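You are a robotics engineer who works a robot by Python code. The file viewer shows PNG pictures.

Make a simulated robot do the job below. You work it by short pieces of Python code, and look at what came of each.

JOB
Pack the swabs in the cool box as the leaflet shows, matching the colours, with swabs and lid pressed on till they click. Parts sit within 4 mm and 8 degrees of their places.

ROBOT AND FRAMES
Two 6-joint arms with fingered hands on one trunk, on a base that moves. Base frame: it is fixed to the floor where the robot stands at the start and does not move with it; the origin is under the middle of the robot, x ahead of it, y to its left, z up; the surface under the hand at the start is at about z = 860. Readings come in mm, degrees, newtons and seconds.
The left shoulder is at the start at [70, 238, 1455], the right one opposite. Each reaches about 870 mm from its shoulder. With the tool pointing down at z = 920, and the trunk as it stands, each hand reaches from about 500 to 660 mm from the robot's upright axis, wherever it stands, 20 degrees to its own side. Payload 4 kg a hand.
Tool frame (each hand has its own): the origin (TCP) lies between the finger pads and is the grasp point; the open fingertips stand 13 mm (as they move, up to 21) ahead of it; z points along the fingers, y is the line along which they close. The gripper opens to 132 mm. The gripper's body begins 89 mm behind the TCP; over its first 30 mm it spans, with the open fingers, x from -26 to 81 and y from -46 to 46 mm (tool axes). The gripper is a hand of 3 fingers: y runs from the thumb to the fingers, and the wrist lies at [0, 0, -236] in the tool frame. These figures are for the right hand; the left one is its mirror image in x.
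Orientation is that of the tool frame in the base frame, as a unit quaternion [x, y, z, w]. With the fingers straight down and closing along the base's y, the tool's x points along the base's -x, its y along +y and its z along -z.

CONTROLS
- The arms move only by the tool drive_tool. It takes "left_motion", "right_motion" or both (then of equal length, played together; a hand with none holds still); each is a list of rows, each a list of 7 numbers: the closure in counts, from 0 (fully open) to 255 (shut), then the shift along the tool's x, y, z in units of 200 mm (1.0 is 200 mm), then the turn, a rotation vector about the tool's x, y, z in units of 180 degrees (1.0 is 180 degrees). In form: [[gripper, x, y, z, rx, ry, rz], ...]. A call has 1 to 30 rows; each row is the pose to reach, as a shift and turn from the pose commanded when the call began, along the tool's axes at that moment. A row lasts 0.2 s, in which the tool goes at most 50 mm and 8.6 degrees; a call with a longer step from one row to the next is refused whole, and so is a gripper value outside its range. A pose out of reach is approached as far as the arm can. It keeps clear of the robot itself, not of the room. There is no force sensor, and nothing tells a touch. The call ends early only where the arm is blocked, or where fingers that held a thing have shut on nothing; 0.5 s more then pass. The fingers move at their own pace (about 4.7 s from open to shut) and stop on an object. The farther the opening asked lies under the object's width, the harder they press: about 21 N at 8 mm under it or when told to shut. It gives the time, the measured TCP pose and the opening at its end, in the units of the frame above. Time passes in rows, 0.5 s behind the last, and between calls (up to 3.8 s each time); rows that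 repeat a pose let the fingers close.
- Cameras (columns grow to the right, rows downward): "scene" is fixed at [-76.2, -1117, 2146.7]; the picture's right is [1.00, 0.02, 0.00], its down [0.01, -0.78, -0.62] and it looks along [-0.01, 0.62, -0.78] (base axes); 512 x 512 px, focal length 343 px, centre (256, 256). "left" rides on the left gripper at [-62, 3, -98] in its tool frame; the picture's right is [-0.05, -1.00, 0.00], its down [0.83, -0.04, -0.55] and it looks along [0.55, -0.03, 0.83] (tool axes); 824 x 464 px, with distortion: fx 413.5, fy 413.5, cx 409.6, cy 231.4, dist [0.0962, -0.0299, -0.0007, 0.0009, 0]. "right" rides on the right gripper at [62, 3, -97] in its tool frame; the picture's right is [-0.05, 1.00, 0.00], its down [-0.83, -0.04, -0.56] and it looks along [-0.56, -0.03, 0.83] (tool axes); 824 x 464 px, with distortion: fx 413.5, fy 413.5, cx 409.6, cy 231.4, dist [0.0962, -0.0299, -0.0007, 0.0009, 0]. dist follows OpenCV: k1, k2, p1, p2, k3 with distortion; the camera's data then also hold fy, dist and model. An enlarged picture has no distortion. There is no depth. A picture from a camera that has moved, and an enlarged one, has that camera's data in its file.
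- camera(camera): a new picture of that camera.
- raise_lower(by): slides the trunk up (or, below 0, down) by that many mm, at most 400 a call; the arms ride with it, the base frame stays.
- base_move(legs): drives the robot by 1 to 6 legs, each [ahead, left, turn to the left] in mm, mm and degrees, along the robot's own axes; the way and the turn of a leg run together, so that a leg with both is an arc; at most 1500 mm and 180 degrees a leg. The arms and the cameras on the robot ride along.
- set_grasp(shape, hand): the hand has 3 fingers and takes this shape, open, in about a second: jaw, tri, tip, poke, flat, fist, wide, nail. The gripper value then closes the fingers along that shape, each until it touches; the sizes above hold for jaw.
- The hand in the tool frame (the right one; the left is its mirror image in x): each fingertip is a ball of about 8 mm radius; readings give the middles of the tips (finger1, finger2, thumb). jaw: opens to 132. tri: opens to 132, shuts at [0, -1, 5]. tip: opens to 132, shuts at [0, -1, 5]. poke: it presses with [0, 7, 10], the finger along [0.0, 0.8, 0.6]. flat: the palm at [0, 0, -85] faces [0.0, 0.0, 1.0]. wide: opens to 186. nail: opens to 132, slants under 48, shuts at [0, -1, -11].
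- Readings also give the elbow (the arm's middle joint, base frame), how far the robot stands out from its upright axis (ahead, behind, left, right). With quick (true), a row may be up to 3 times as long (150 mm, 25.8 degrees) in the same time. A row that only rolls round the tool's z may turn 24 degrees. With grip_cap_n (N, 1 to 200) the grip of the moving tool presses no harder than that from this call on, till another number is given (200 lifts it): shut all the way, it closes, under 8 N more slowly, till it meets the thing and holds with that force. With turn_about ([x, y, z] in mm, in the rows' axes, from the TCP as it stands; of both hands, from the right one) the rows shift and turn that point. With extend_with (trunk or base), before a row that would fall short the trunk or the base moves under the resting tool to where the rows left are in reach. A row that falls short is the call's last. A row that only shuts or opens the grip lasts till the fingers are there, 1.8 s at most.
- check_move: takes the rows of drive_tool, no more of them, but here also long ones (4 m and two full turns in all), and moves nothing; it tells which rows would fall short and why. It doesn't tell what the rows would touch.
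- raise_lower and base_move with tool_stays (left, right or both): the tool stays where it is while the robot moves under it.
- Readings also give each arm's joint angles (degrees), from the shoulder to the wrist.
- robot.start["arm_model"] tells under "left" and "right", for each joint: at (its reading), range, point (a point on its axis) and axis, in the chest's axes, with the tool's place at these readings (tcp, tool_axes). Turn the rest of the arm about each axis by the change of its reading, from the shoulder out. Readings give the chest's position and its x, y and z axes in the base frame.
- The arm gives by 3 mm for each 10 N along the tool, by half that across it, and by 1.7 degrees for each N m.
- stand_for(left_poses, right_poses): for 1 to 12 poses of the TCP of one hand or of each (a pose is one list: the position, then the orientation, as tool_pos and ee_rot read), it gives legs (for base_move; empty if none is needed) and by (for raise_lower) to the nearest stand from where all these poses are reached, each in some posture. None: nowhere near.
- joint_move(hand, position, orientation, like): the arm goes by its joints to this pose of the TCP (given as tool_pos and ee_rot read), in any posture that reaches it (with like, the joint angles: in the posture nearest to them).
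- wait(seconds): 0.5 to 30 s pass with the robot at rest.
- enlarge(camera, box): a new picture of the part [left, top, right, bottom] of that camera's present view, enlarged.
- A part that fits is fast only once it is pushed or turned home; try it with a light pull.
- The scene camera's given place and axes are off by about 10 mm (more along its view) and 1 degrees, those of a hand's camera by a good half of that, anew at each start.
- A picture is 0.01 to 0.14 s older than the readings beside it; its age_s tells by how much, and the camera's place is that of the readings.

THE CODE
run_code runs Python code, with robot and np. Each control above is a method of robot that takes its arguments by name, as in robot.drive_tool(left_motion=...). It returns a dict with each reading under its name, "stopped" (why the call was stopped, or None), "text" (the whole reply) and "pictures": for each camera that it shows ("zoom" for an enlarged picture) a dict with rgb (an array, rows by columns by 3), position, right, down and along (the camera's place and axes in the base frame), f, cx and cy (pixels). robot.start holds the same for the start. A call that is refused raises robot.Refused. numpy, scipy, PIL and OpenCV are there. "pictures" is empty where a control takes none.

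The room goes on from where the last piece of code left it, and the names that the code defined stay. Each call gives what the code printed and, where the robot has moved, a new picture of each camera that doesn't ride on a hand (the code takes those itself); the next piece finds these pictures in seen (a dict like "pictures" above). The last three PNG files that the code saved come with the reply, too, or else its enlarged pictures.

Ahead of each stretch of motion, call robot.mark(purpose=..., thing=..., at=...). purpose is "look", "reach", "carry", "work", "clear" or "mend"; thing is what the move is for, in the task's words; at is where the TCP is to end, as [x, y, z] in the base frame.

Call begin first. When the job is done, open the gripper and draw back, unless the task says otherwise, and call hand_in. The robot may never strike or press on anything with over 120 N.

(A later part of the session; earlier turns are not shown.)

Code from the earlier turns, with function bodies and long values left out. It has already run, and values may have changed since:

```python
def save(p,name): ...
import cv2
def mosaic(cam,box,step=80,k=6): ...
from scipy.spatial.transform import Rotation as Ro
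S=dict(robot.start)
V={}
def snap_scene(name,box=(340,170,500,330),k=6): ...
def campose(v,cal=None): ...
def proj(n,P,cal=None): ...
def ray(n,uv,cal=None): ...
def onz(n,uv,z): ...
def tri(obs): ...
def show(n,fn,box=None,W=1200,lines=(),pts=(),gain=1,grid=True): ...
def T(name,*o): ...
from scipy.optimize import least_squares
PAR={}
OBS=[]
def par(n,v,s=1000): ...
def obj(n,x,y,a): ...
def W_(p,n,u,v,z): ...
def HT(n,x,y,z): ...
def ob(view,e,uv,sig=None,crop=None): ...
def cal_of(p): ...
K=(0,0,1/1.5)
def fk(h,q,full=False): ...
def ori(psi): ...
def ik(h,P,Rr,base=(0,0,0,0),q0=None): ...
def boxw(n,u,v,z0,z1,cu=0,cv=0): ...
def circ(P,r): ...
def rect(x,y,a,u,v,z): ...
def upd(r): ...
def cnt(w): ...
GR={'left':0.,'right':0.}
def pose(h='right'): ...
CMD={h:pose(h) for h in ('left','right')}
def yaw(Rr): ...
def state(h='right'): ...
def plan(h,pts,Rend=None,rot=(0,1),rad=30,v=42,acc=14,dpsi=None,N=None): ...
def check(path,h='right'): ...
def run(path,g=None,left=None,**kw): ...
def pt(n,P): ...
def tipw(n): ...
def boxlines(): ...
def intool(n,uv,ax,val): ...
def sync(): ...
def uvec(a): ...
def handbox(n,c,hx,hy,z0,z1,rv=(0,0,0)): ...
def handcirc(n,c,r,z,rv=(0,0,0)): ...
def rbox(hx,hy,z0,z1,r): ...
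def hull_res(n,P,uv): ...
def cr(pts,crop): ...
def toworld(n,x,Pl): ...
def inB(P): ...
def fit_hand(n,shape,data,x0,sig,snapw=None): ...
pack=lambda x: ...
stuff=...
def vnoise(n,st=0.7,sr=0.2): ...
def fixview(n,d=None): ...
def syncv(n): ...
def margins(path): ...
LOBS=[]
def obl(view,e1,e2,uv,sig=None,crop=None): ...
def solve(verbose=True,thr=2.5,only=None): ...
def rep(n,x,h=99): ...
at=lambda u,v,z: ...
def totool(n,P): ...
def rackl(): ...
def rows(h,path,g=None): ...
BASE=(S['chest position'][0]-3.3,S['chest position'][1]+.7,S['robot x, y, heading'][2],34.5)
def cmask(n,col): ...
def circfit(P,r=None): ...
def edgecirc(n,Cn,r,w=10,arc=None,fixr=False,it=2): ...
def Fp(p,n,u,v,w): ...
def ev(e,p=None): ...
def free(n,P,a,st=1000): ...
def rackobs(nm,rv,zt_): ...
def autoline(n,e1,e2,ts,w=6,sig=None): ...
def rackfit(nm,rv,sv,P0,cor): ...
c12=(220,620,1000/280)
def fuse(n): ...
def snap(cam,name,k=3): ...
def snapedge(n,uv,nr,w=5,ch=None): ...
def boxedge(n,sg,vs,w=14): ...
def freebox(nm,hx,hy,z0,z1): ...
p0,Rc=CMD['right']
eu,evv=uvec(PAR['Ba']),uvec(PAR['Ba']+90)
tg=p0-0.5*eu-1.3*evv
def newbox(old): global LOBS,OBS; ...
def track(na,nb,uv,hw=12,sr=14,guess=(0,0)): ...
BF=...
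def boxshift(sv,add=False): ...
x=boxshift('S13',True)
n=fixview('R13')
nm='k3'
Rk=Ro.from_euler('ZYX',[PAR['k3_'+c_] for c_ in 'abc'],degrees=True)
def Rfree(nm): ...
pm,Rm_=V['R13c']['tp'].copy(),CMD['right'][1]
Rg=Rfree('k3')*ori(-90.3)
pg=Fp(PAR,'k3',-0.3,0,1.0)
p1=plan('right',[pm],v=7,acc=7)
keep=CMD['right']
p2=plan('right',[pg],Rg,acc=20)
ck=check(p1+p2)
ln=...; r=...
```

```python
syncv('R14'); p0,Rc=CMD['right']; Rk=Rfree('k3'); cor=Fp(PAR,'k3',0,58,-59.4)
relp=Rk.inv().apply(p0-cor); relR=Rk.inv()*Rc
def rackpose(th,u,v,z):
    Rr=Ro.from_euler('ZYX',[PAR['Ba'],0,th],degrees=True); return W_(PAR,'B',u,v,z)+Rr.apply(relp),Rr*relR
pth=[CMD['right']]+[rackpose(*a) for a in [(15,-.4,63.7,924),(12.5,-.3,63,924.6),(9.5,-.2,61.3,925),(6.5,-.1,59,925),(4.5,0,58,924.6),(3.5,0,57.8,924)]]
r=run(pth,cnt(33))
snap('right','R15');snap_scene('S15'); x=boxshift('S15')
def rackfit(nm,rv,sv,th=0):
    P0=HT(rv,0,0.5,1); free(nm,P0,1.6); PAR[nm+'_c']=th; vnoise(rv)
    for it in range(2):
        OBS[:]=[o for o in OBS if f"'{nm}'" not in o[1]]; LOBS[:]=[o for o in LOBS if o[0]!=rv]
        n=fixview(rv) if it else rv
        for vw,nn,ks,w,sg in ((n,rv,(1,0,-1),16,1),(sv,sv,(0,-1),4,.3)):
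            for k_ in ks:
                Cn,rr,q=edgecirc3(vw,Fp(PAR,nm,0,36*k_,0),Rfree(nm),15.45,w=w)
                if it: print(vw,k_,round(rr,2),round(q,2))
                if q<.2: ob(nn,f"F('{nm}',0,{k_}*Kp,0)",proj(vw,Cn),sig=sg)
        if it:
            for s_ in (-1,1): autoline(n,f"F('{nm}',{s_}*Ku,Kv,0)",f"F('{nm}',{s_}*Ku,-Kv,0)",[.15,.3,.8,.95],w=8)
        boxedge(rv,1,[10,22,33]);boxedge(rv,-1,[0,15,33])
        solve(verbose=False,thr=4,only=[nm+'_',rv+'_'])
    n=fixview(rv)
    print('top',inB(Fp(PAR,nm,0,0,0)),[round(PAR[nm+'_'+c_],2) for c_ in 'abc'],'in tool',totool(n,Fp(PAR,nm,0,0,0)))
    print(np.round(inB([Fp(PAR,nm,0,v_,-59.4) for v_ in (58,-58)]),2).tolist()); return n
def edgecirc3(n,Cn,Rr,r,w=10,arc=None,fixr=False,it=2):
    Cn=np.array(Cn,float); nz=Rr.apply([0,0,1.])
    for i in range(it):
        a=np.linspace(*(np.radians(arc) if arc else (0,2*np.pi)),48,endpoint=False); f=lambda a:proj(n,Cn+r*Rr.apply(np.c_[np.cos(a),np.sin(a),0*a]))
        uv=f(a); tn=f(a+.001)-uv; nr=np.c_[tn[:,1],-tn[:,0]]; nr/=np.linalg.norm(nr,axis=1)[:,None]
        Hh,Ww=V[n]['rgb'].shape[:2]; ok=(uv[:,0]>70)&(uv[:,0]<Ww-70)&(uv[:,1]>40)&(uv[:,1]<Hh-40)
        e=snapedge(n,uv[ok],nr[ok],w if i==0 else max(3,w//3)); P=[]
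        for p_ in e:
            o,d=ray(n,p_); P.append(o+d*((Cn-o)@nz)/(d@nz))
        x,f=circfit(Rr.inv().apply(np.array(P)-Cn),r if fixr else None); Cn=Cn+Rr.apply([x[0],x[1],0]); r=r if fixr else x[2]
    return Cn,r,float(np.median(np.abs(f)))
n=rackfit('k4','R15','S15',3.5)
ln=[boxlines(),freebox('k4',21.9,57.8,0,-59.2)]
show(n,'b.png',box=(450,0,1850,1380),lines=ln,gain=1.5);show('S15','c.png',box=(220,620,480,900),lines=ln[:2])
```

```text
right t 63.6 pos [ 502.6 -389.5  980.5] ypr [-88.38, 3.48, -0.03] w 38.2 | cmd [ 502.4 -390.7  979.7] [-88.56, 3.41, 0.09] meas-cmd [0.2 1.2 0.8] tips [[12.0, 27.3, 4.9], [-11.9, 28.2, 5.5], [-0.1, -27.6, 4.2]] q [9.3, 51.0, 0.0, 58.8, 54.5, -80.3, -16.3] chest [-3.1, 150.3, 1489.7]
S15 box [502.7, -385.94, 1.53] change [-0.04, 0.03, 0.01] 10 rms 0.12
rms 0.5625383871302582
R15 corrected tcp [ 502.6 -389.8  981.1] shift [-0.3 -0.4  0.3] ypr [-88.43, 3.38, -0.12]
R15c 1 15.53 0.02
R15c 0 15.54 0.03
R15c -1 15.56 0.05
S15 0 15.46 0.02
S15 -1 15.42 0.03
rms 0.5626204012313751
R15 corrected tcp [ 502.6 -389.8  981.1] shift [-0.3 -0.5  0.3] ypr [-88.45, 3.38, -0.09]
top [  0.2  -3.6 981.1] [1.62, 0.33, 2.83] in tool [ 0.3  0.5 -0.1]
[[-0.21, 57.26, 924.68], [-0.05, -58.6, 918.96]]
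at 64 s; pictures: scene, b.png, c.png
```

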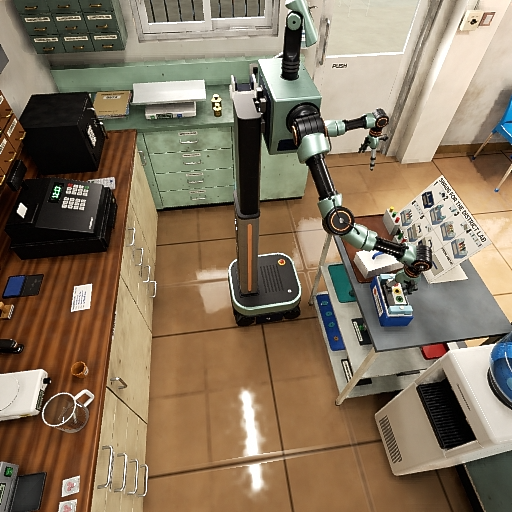

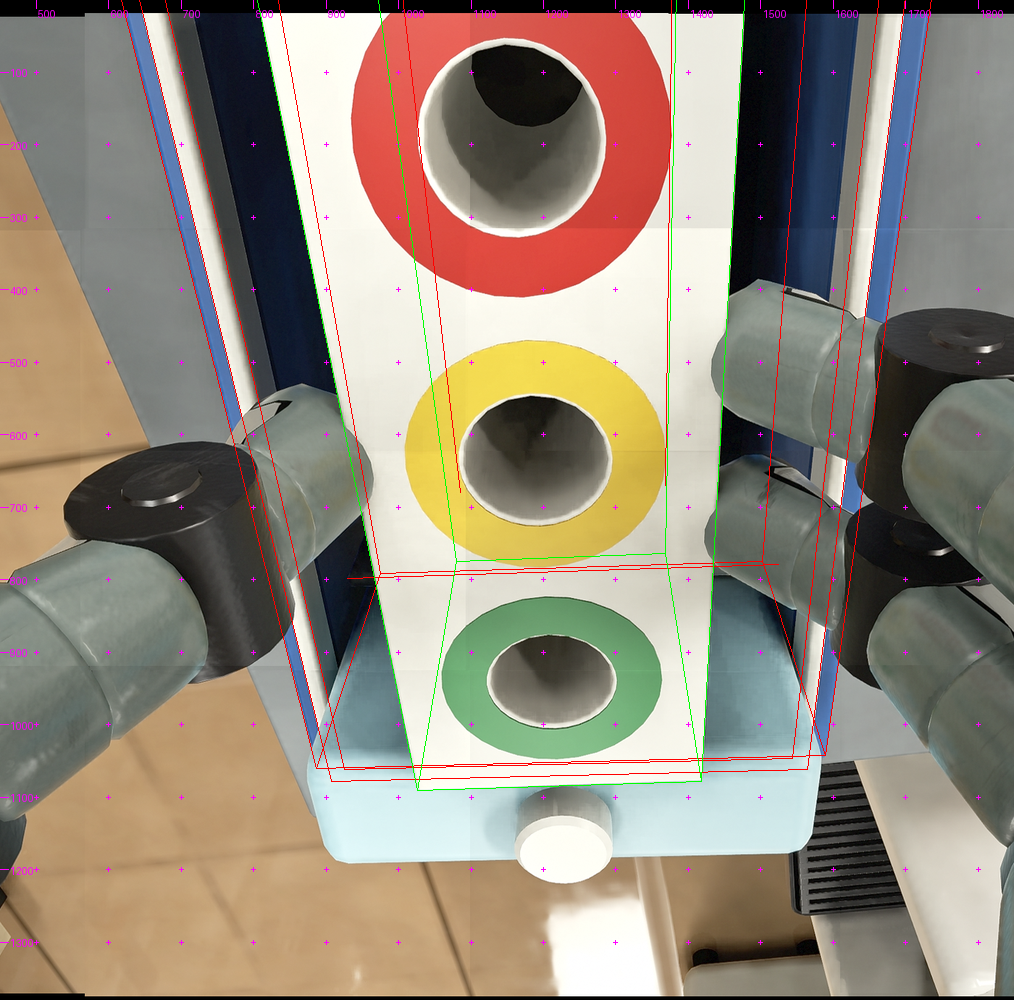

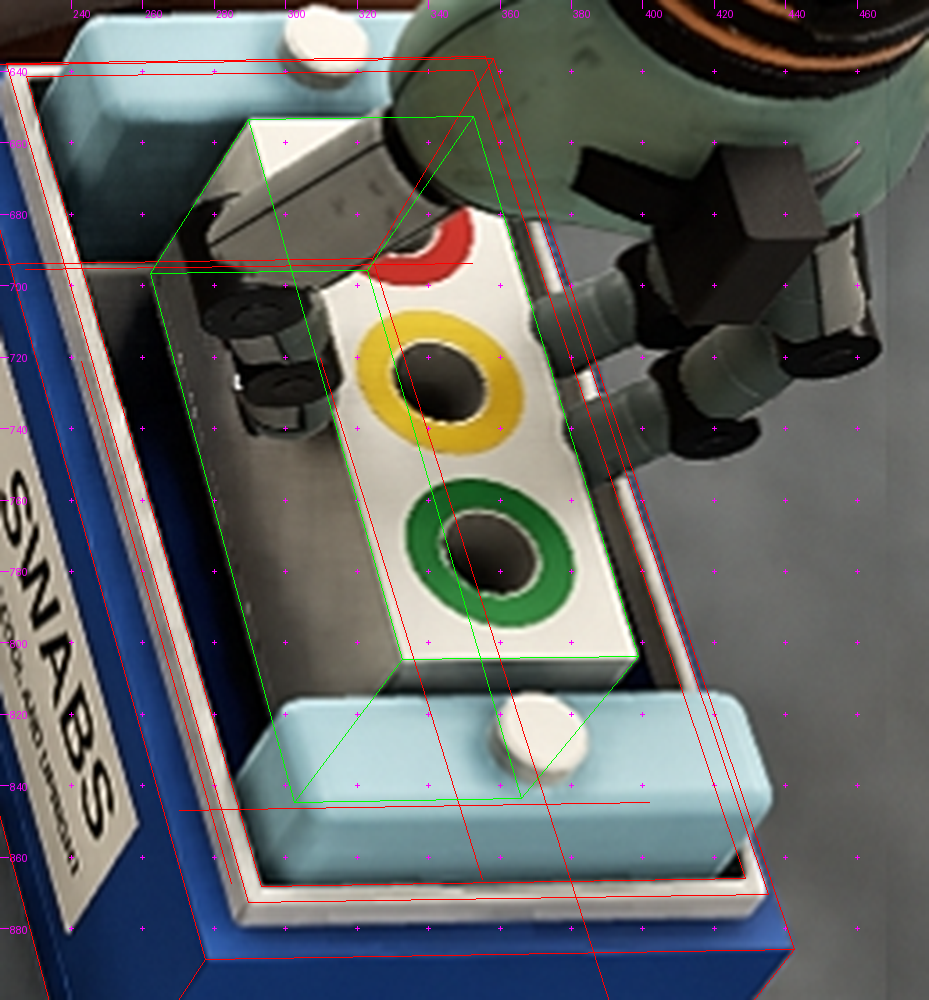

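```python
syncv(n); p0,Rc=CMD['right']; Rk=Rfree('k4'); cor=Fp(PAR,'k4',0,58,-59.4)
relp=Rk.inv().apply(p0-cor); relR=Rk.inv()*Rc
def quickpic(): return robot.camera(camera='right')['pictures']['right']['rgb']
def redc(im):
    hsv=cv2.cvtColor(im,cv2.COLOR_RGB2HSV); m=((hsv[...,0]<6)|(hsv[...,0]>172))&(hsv[...,1]>130)&(hsv[...,2]>90); m[:,:280]=0;m[:,500:]=0; return np.argwhere(m).mean(0)
c0=redc(quickpic())
robot.mark(purpose='carry',thing='rack',at=[502,-386,945])
r=run([rackpose(*a) for a in [(2.5,0,57.4,922.5),(1.6,0,57.5,918),(0.8,0,57.7,914)]])
c1=redc(quickpic()); print(c0,c1)
if np.abs(c1-c0).max()<2 and (pose()[0]-CMD['right'][0])[2]<2:
    r=run([rackpose(*a) for a in [(0.3,0,57.9,909),(0,0,58,901),(0,0,58,895),(0,0,58,892)]])
snap('right','R16');snap_scene('S16'); x=boxshift('S16')
n=rackfit('k5','R16','S16',0)
ln=[boxlines(),freebox('k5',21.9,57.8,0,-59.2)]
show(n,'b.png',box=(450,0,1850,1380),lines=ln,gain=1.8);show('S16','c.png',box=(220,620,480,900),lines=ln[:2])
```

```text
right t 64.7 pos [ 502.4 -386.3  971.6] ypr [-88.29, 1.53, 0.43] w 38.2 | cmd [ 502.3 -387.4  972.5] [-88.52, 1.36, 0.24] meas-cmd [ 0.1  1.1 -0.9] tips [[12.0, 27.3, 4.9], [-11.9, 28.2, 5.5], [-0.1, -27.6, 4.2]] q [8.4, 49.9, 0.0, 60.0, 52.0, -78.8, -14.8] chest [-2.9, 150.3, 1489.7]
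[ 63.3 384.7] [ 63.3 384.8]
right t 65.9 pos [ 502.9 -386.3  951.1] ypr [-88.38, 0.81, 0.17] w 38.2 | cmd [ 502.3 -386.2  951.3] [-88.52, 0.56, 0.24] meas-cmd [ 0.6 -0.1 -0.2] tips [[12.0, 27.3, 4.9], [-11.9, 28.2, 5.5], [-0.1, -27.6, 4.2]] q [10.1, 47.3, 0.0, 56.2, 48.8, -76.8, -16.6] chest [-3.1, 150.2, 1489.7]
S16 box [502.71, -385.94, 1.53] change [-0.04, 0.03, 0.01] 10 rms 0.12
rms 0.5591279988195155
  bigline R16 W('B',1*Bu,-Bv,zt+Bh) W('B',1*Bu,Bv,zt+Bh) 17.6
R16 corrected tcp [ 501.9 -387.5  951.4] shift [-1.1 -0.3  0.4] ypr [-88.49, 0.73, 0.15]
R16c 1 15.58 0.03
R16c 0 15.57 0.03
R16c -1 15.56 0.07
S16 0 15.43 0.02
S16 -1 15.39 0.03
rms 0.5585809874630826
  bigline R16 W('B',1*Bu,-Bv,zt+Bh) W('B',1*Bu,Bv,zt+Bh) 17.8
R16 corrected tcp [ 501.9 -387.7  951.4] shift [-1.1 -0.4  0.4] ypr [-88.51, 0.72, 0.17]
top [ -0.5  -1.4 951.5] [1.53, -0.59, 0.24] in tool [ 0.3  0.4 -0.1]
[[0.09, 56.82, 892.32], [0.11, -59.18, 891.84]]
at 66 s; pictures: scene, b.png, c.png
```

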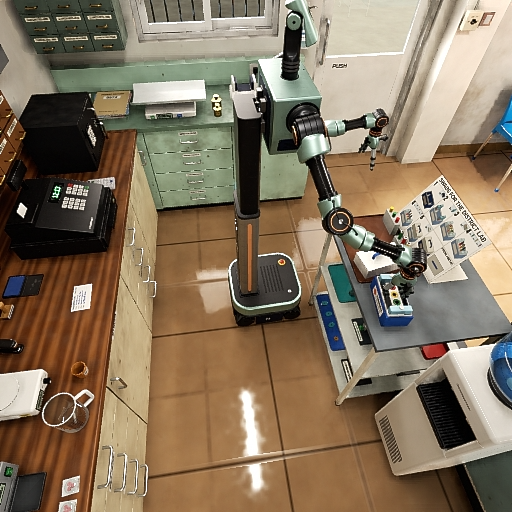

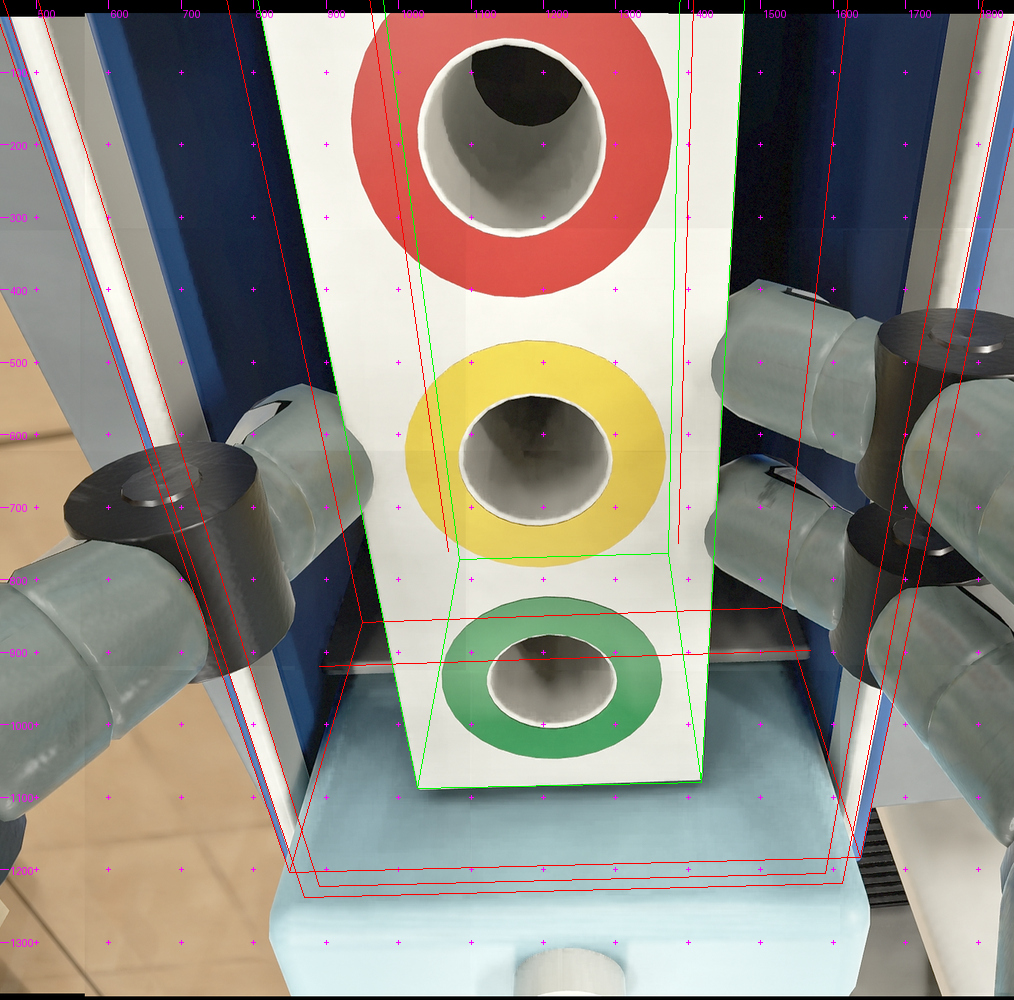

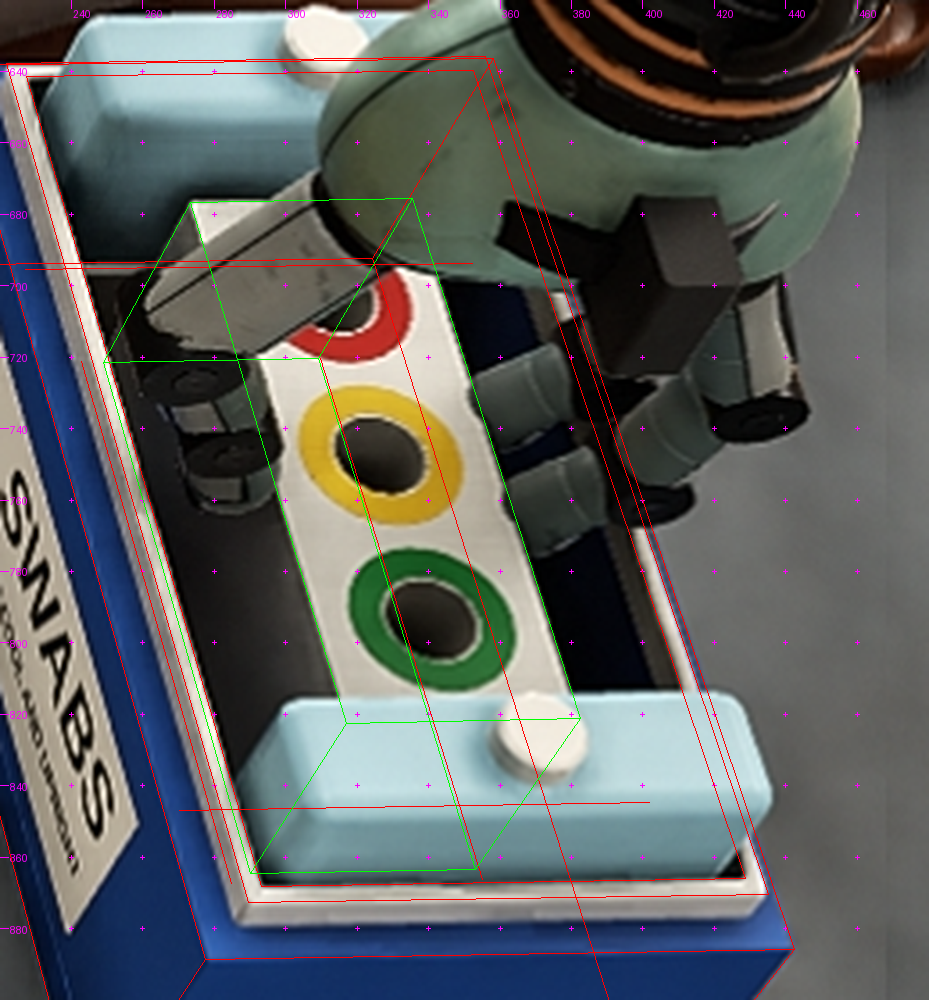

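```python
LOBS[:]=[o for o in LOBS if o[0]!='R16']
syncv(n); p0,Rc=CMD['right']; c0=redc(quickpic())
r=run([(p0+[0,0.2,-3],Rc),(p0+[0,0.3,-6],Rc),(p0+[0,0.3,-7],Rc)])
c1=redc(quickpic()); print(c0,c1)
if np.abs(c1-c0).max()<1.5 and (pose()[0]-CMD['right'][0])[2]<1.8:
    robot.mark(purpose='clear',thing='rack',at=[502,-387,1010])
    r=run([CMD['right']],cnt(46))
snap('right','R17');snap_scene('S17'); x=boxshift('S17')
zr=PAR['zt']+PAR['Fl']+PAR['Kh']
ln=[boxlines(),boxw('B',21.9,57.8,zr-1,zr)+[circ(W_(PAR,'B',0,36*k_,zr),15.45) for k_ in (-1,0,1)]]
show('R17','b.png',box=(350,0,1950,1380),lines=ln);show('S17','c.png',box=(220,620,480,900),lines=ln[1:])
```

```text
right t 66.9 pos [ 503.9 -385.6  944.6] ypr [-88.38, 0.89, 0.26] w 38.2 | cmd [ 501.9 -387.4  944.4] [-88.51, 0.72, 0.17] meas-cmd [2.  1.8 0.2] tips [[12.0, 27.3, 4.9], [-11.9, 28.2, 5.5], [-0.1, -27.6, 4.2]] q [11.0, 46.3, 0.0, 54.4, 47.9, -76.0, -17.5] chest [-3.0, 150.3, 1489.7]
[ 63.4 384.7] [ 63.4 384.8]
right t 68.2 pos [ 503.8 -387.2  945.5] ypr [-88.38, 0.81, 0.17] w 45.2 | cmd [ 501.9 -387.4  944.4] [-88.51, 0.72, 0.17] meas-cmd [1.9 0.2 1.1] tips [[11.4, 30.4, 4.6], [-12.2, 31.2, 5.2], [-0.5, -32.0, 3.9]] q [10.9, 46.4, 0.0, 54.5, 48.0, -76.0, -17.5] chest [-3.7, 150.5, 1489.7]
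S17 box [502.8, -385.95, 1.51] change [0.06, 0.01, -0.01] 10 rms 0.11
at 68 s; pictures: scene, b.png, c.png
```

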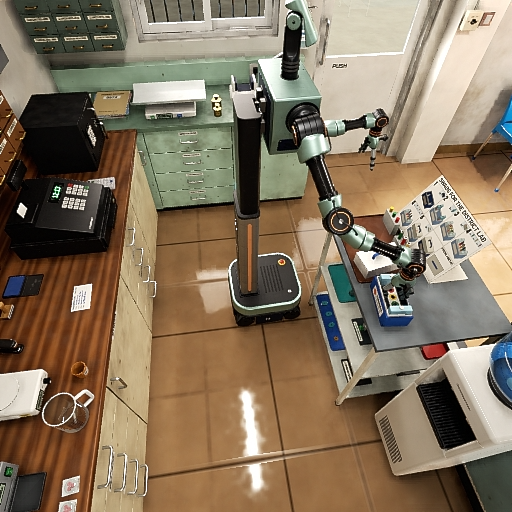

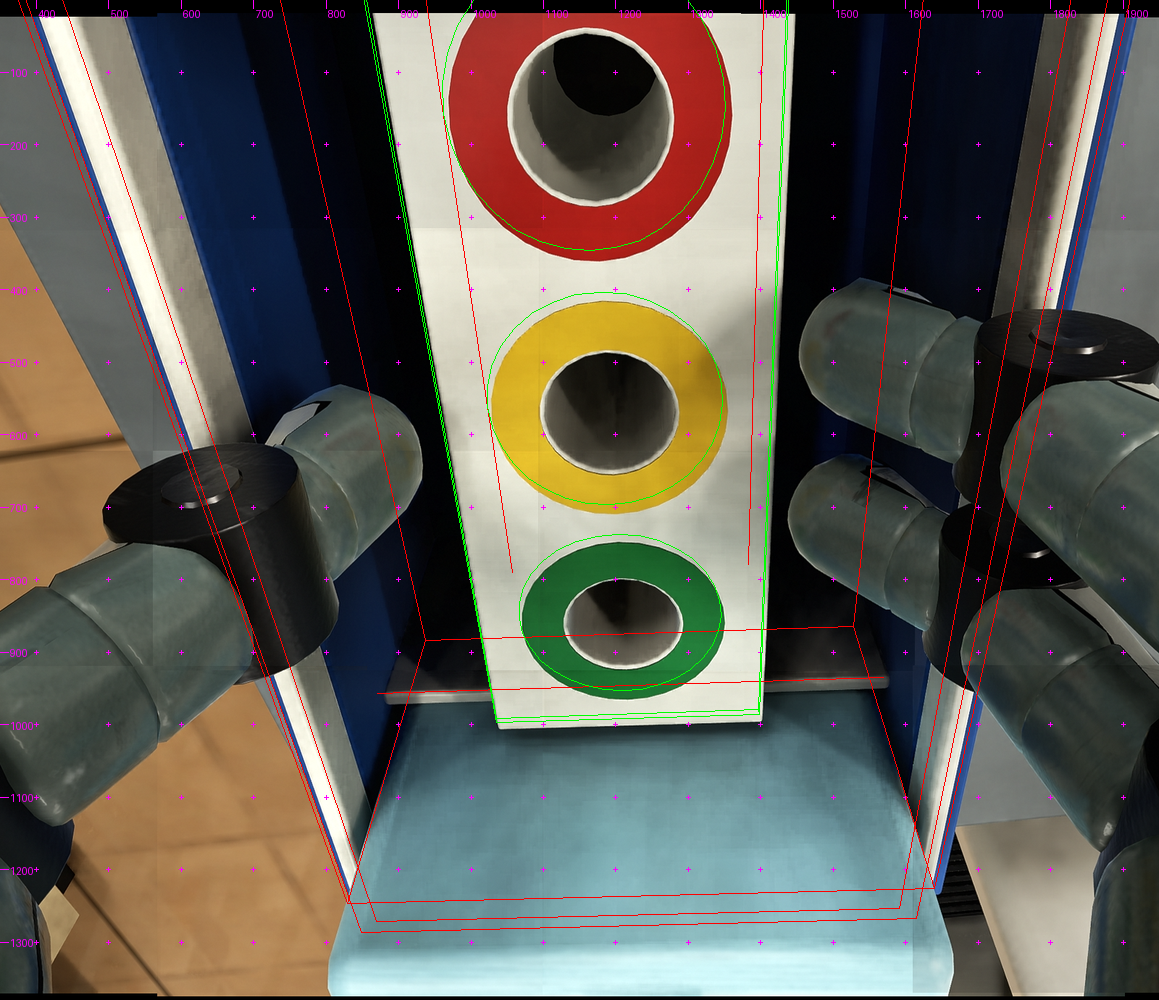

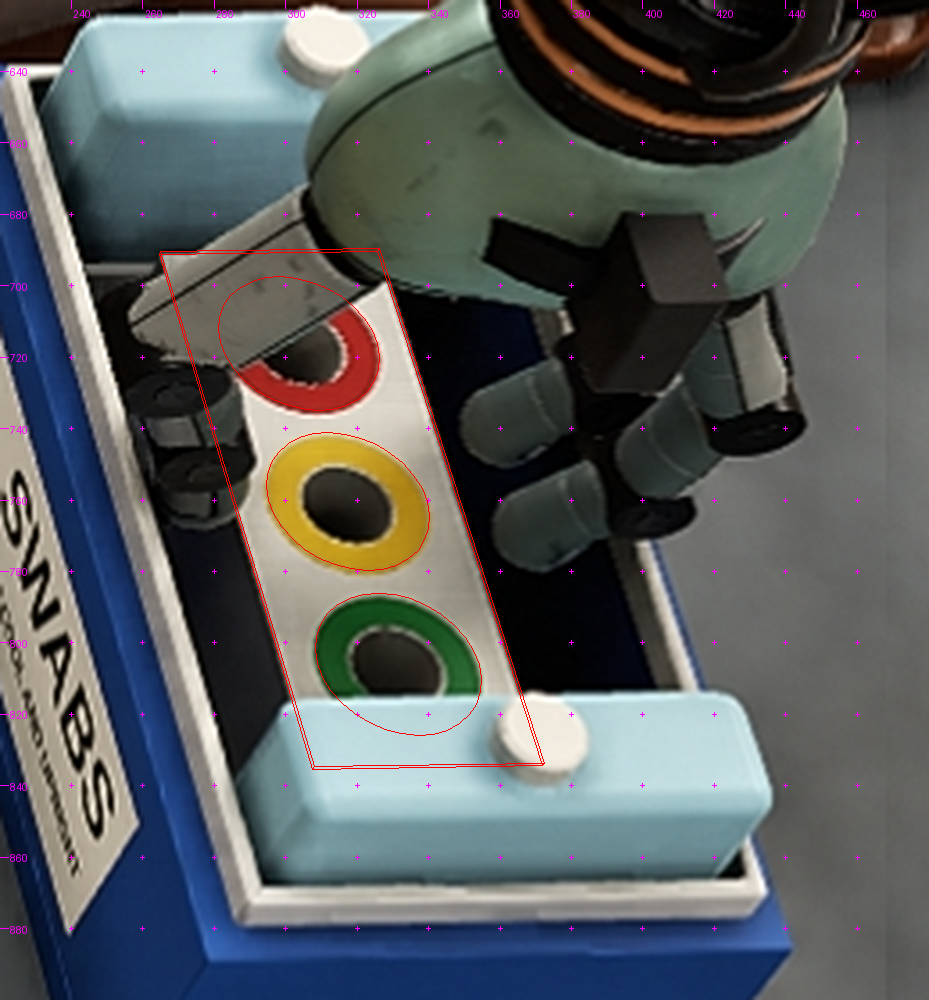

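```python
obj('Q',PAR['Bx'],PAR['By'],PAR['Ba']); par('Qz',931.9); vnoise('R17'); I3=Ro.identity()
def ringobs(vw,ks,w=16,arc=None):
    for k_ in ks:
        Cn,rr,q=edgecirc3(vw,W_(PAR,'Q',0,36*k_,PAR['Qz']),I3,15.45,w=w,arc=arc); print(vw,k_,np.round(Cn,2).tolist(),round(rr,2),round(q,2))
        if q<.15: ob(vw.rstrip('c'),f"W('Q',0,{k_}*Kp,Qz)",proj(vw,Cn),sig=.3 if vw[0]=='S' else 1)
ringobs('R17',(1,0,-1),22); ringobs('S17',(0,),4)
solve(verbose=False,thr=4,only=['Q','R17_']); print([PAR['Q'+c_] for c_ in 'xyaz']); syncv(fixview('R17'))
PSI=-88.5
def stand_pos(o,k_): return W_(PAR,o,0,36*k_,PAR['zt']+PAR['tray']+PAR[o+'t'])
def goto_stand(o,k_,thing,zc=1005):
    p0=CMD['right'][0]; tg=stand_pos(o,k_)-2.2*uvec(PSI+90)+[0,0,24]
    pth=plan('right',[[p0[0],p0[1],zc+8],[tg[0],tg[1],max(zc,tg[2]+20)],tg],ori(PSI),rad=[(14,40),(50,20)],v=46,acc=13)
    ck=check(pth); assert 'every row' in ck['text']
    robot.mark(purpose='reach',thing=thing,at=[float(x) for x in tg-[0,0,28]])
    return run(pth,cnt(26))
r=goto_stand('T',1,'green tube')
snap('right','R18');snap_scene('S18'); boxshift('S18')
show('R18','b.png',W=1648,lines=[stuff(),tipw('R18')]);show('S18','c.png',W=960)
```

```text
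R17 1 [502.42, -351.04, 931.9] 15.57 0.02
R17 0 [503.27, -387.24, 931.9] 15.62 0.02
R17 -1 [504.1, -423.51, 931.9] 15.66 0.04
S17 0 [502.23, -386.85, 931.9] 15.46 0.04
rms 0.554114262367617
[502.22876265030396, -386.9101835960005, 1.2757801664458897, 932.049641913442]
R17 corrected tcp [ 502.  -386.9  944.9] shift [-1.   0.  -0.4] ypr [-88.5, 0.83, 0.1]
14 rows: every row is in reach
right fingertips at the last pose, as now bent (base frame): [[657.0, -26.0, 968.0], [658.0, -50.0, 968.0], [594.0, -40.0, 968.0]]
right t 72.1 pos [626.8 -39.5 973.6] ypr [-88.7, -0.08, 0.24] w 24.7 | cmd [624.5 -39.5 974.4] [-88.5, 0.0, 0.0] meas-cmd [ 2.3 -0.  -0.8] tips [[11.8, 20.7, 6.2], [-11.6, 21.6, 4.9], [0.0, -22.0, 4.2]] q [33.4, 6.6, 0.0, 56.7, 5.3, -89.7, 5.1] chest [-1.4, 152.2, 1489.6]
S18 box [502.77, -385.89, 1.55] change [0.02, 0.08, 0.02] 10 rms 0.06
at 72 s; pictures: scene, b.png, c.png
```

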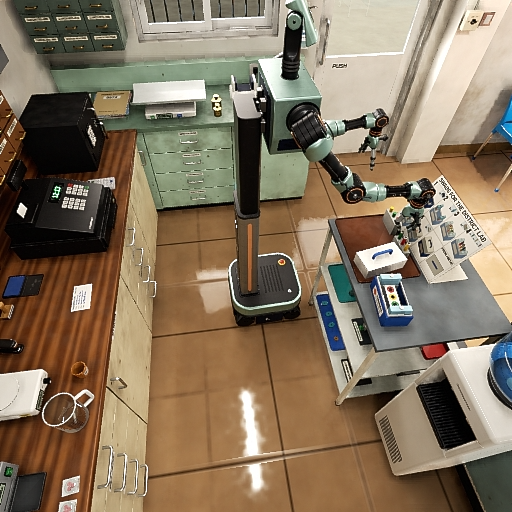

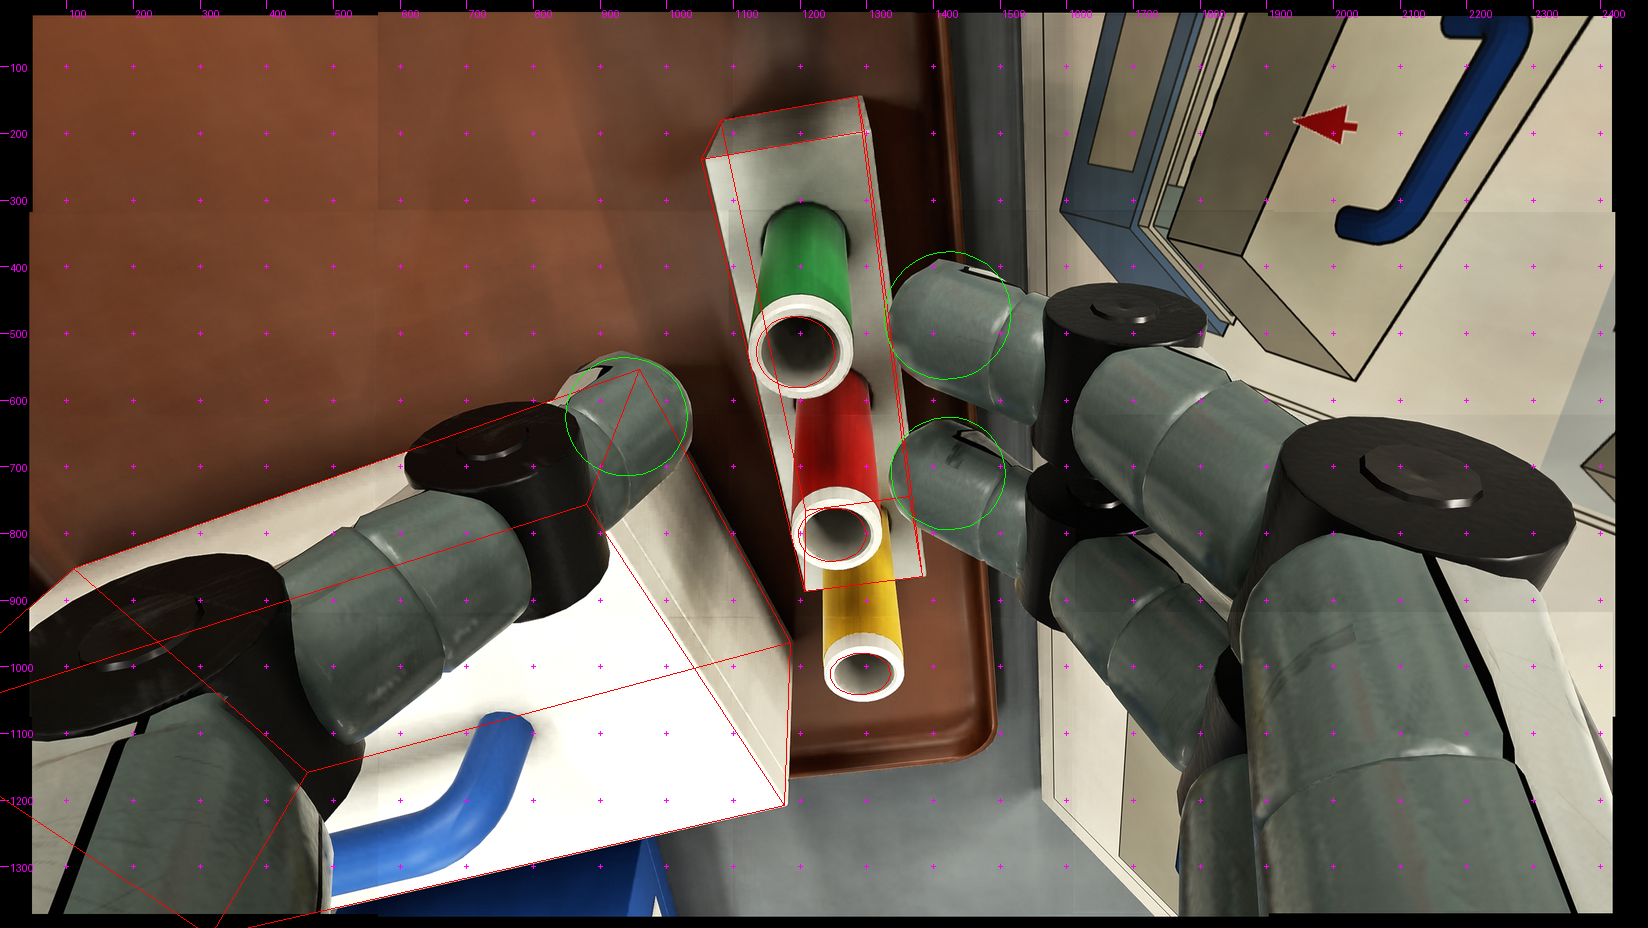

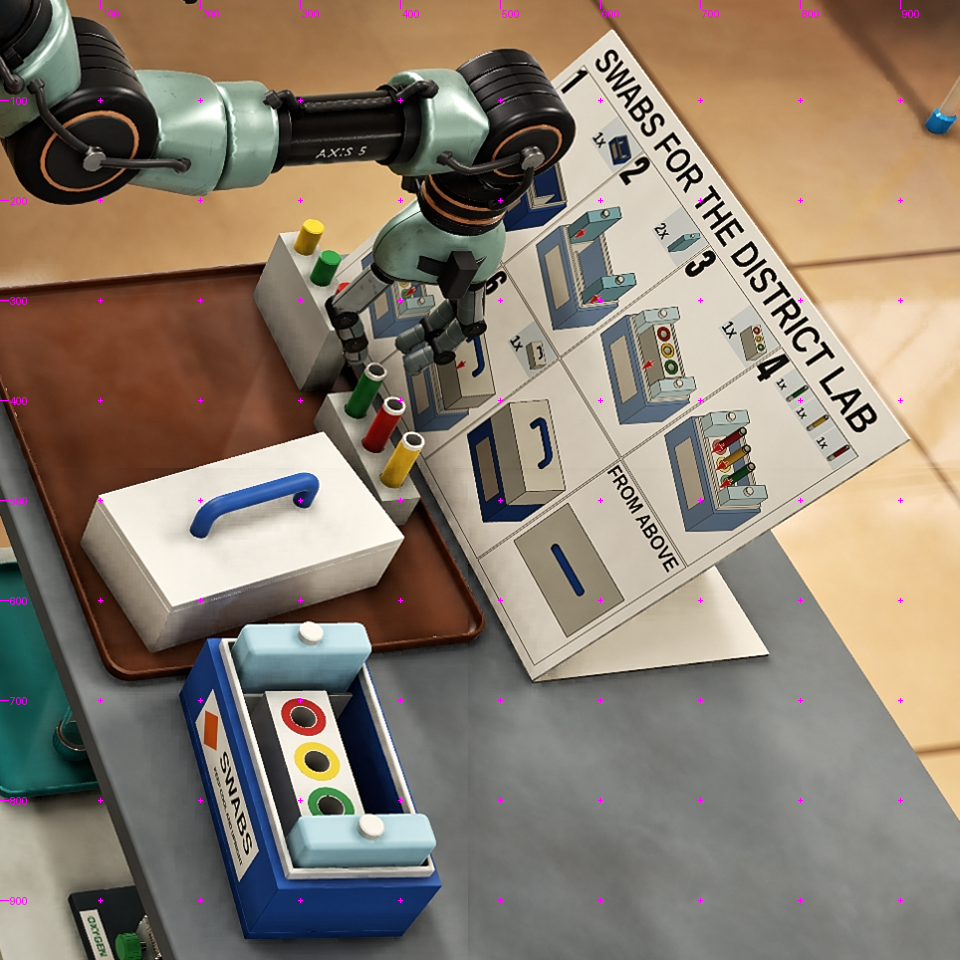

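```python
vnoise('R18')
for k_ in (1,0,-1):
    Cn,rr,q=edgecirc3('R18',stand_pos('T',k_),I3,5.9,w=10); print(np.round(Cn,2).tolist(),round(rr,2),round(q,2)); ob('R18',f"W('T',0,{k_}*Tp,zt+tray+Tt)",proj('R18',Cn),sig=1.2)
for e,uv in [("W('T',-Tu,Tv,zt+tray+Th)",(705,159)),("W('T',Tu,Tv,zt+tray+Th)",(871,131)),("W('T',Tu,-Tv,zt+tray+Th)",(926,575)),("W('T',Tu,Tv,zt+tray)",(863,96)),("W('E',Du,-Dv,zt+tray+Dh)",(787,806))]: ob('R18',e,uv,crop=K)
ringobs('S18',(1,0),4)
solve(verbose=False,thr=4,only=['Q','R18_']); n=fixview('R18'); syncv(n)
tg=stand_pos('T',1)-2.2*uvec(PSI+90)+[0,0,-4.5]
pth=plan('right',[tg+[0,0,16],tg],ori(PSI),rot=(0,.5),v=16,acc=8)
r=run(pth+[pth[-1]],[GR['right']]*len(pth)+[255],grip_cap_n=10)
snap('right','R19')
show('R19','b.png',box=(600,100,1800,1100),lines=[stuff(),tipw('R19')])
```

```text
[627.49, -39.33, 950.36] 6.03 0.0
[632.58, -74.95, 950.36] 6.03 0.0
[637.01, -111.54, 950.36] 7.03 0.15
S18 1 [501.34, -350.82, 932.05] 15.36 0.01
S18 0 [502.15, -386.89, 932.05] 15.4 0.02
rms 0.5863994136366995
  big R18 W('T',0,-1*Tp,zt+tray+Tt) [ 3.7 -3.2]
R18 corrected tcp [625.8 -39.3 972.4] shift [-0.7 -0.3 -0.4] ypr [-88.52, -0.09, 0.11]
right t 74.7 pos [625.3 -38.  945.3] ypr [-88.7, -0.08, 0.24] w 5.2 | cmd [624.5 -39.5 945.9] [-88.5, 0.0, 0.0] meas-cmd [ 0.8  1.5 -0.6] tips [[12.3, 10.4, 5.1], [-12.2, 10.8, 5.4], [0.0, -9.7, 4.2]] q [34.2, 6.2, 0.0, 50.2, 5.0, -84.2, 4.7] chest [-1.2, 152.2, 1489.6]
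at 75 s; pictures: scene, b.png
```

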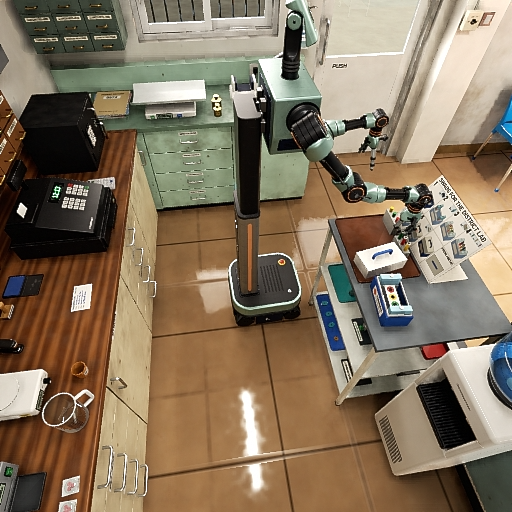

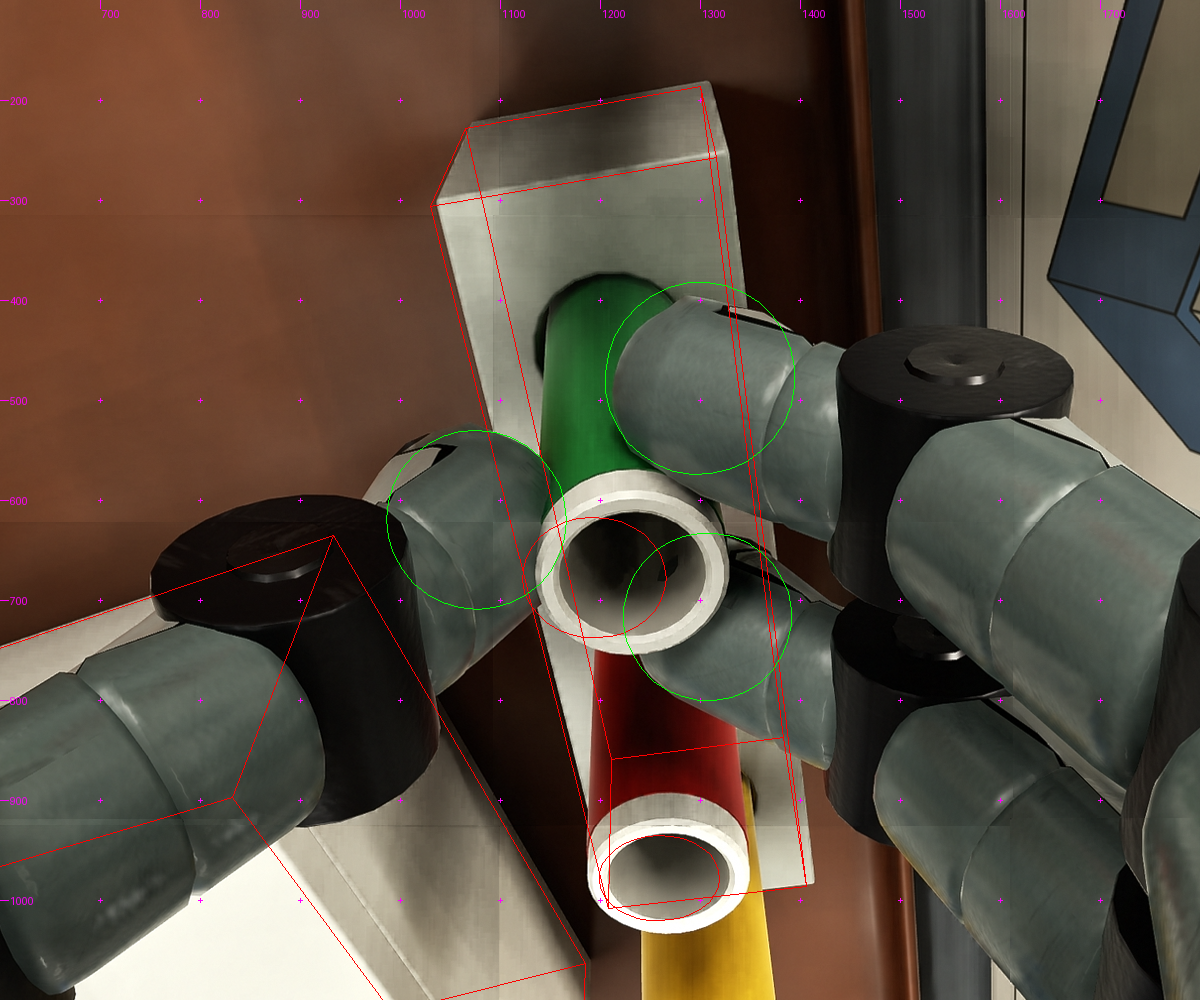

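```python
OBS[:]=[o for o in OBS if not (o[0]=='R18' and '-1*Tp' in o[1])]
def hole(k_): return W_(PAR,'Q',0,36*k_,PAR['Qz'])
def carry(tg,thing,zc=1066,Rr=None,zend=952,lift=45):
    p0=CMD['right'][0]
    pth=plan('right',[[p0[0],p0[1],zc],[580,-250,zc+2],[tg[0],tg[1],zc],tg],Rr if Rr is not None else ori(PSI),rot=(.3,.8),rad=[(max(10,zc-p0[2]-lift),50),80,(25,min(22,zc-tg[2]-8))],acc=9,v=44)
    ck=check(pth); assert 'every row' in ck['text']
    robot.mark(purpose='carry',thing=thing,at=[float(tg[0]),float(tg[1]),zend]); return run(pth)
r=carry(hole(-1)-2.3*uvec(PSI+90)+[0,0,85],'green tube')
snap('right','R20');snap_scene('S20'); boxshift('S20')
def rings(): return [circ(hole(k_),15.45) for k_ in (-1,0,1)]
show('R20','b.png',box=(800,0,1600,800));show('S20','c.png',box=(240,640,460,860))
```

```text
18 rows: every row is in reach
right fingertips at the last pose, as now bent (base frame): [[511.0, -410.0, 1013.0], [512.0, -434.0, 1013.0], [490.0, -422.0, 1014.0]]
right t 79.3 pos [ 501.4 -422.1 1018.6] ypr [-88.7, -0.08, 0.24] w 5.2 | cmd [ 500.7 -423.  1017.1] [-88.5, 0.0, 0.0] meas-cmd [0.7 0.9 1.5] tips [[12.3, 10.4, 5.1], [-12.2, 10.8, 5.4], [0.0, -9.7, 4.2]] q [6.8, 56.8, 0.0, 62.4, 57.1, -81.1, -14.4] chest [-2.5, 149.8, 1488.9]
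S20 box [502.76, -385.93, 1.52] change [0.02, 0.03, -0.01] 10 rms 0.09
at 79 s; pictures: scene, b.png, c.png
```

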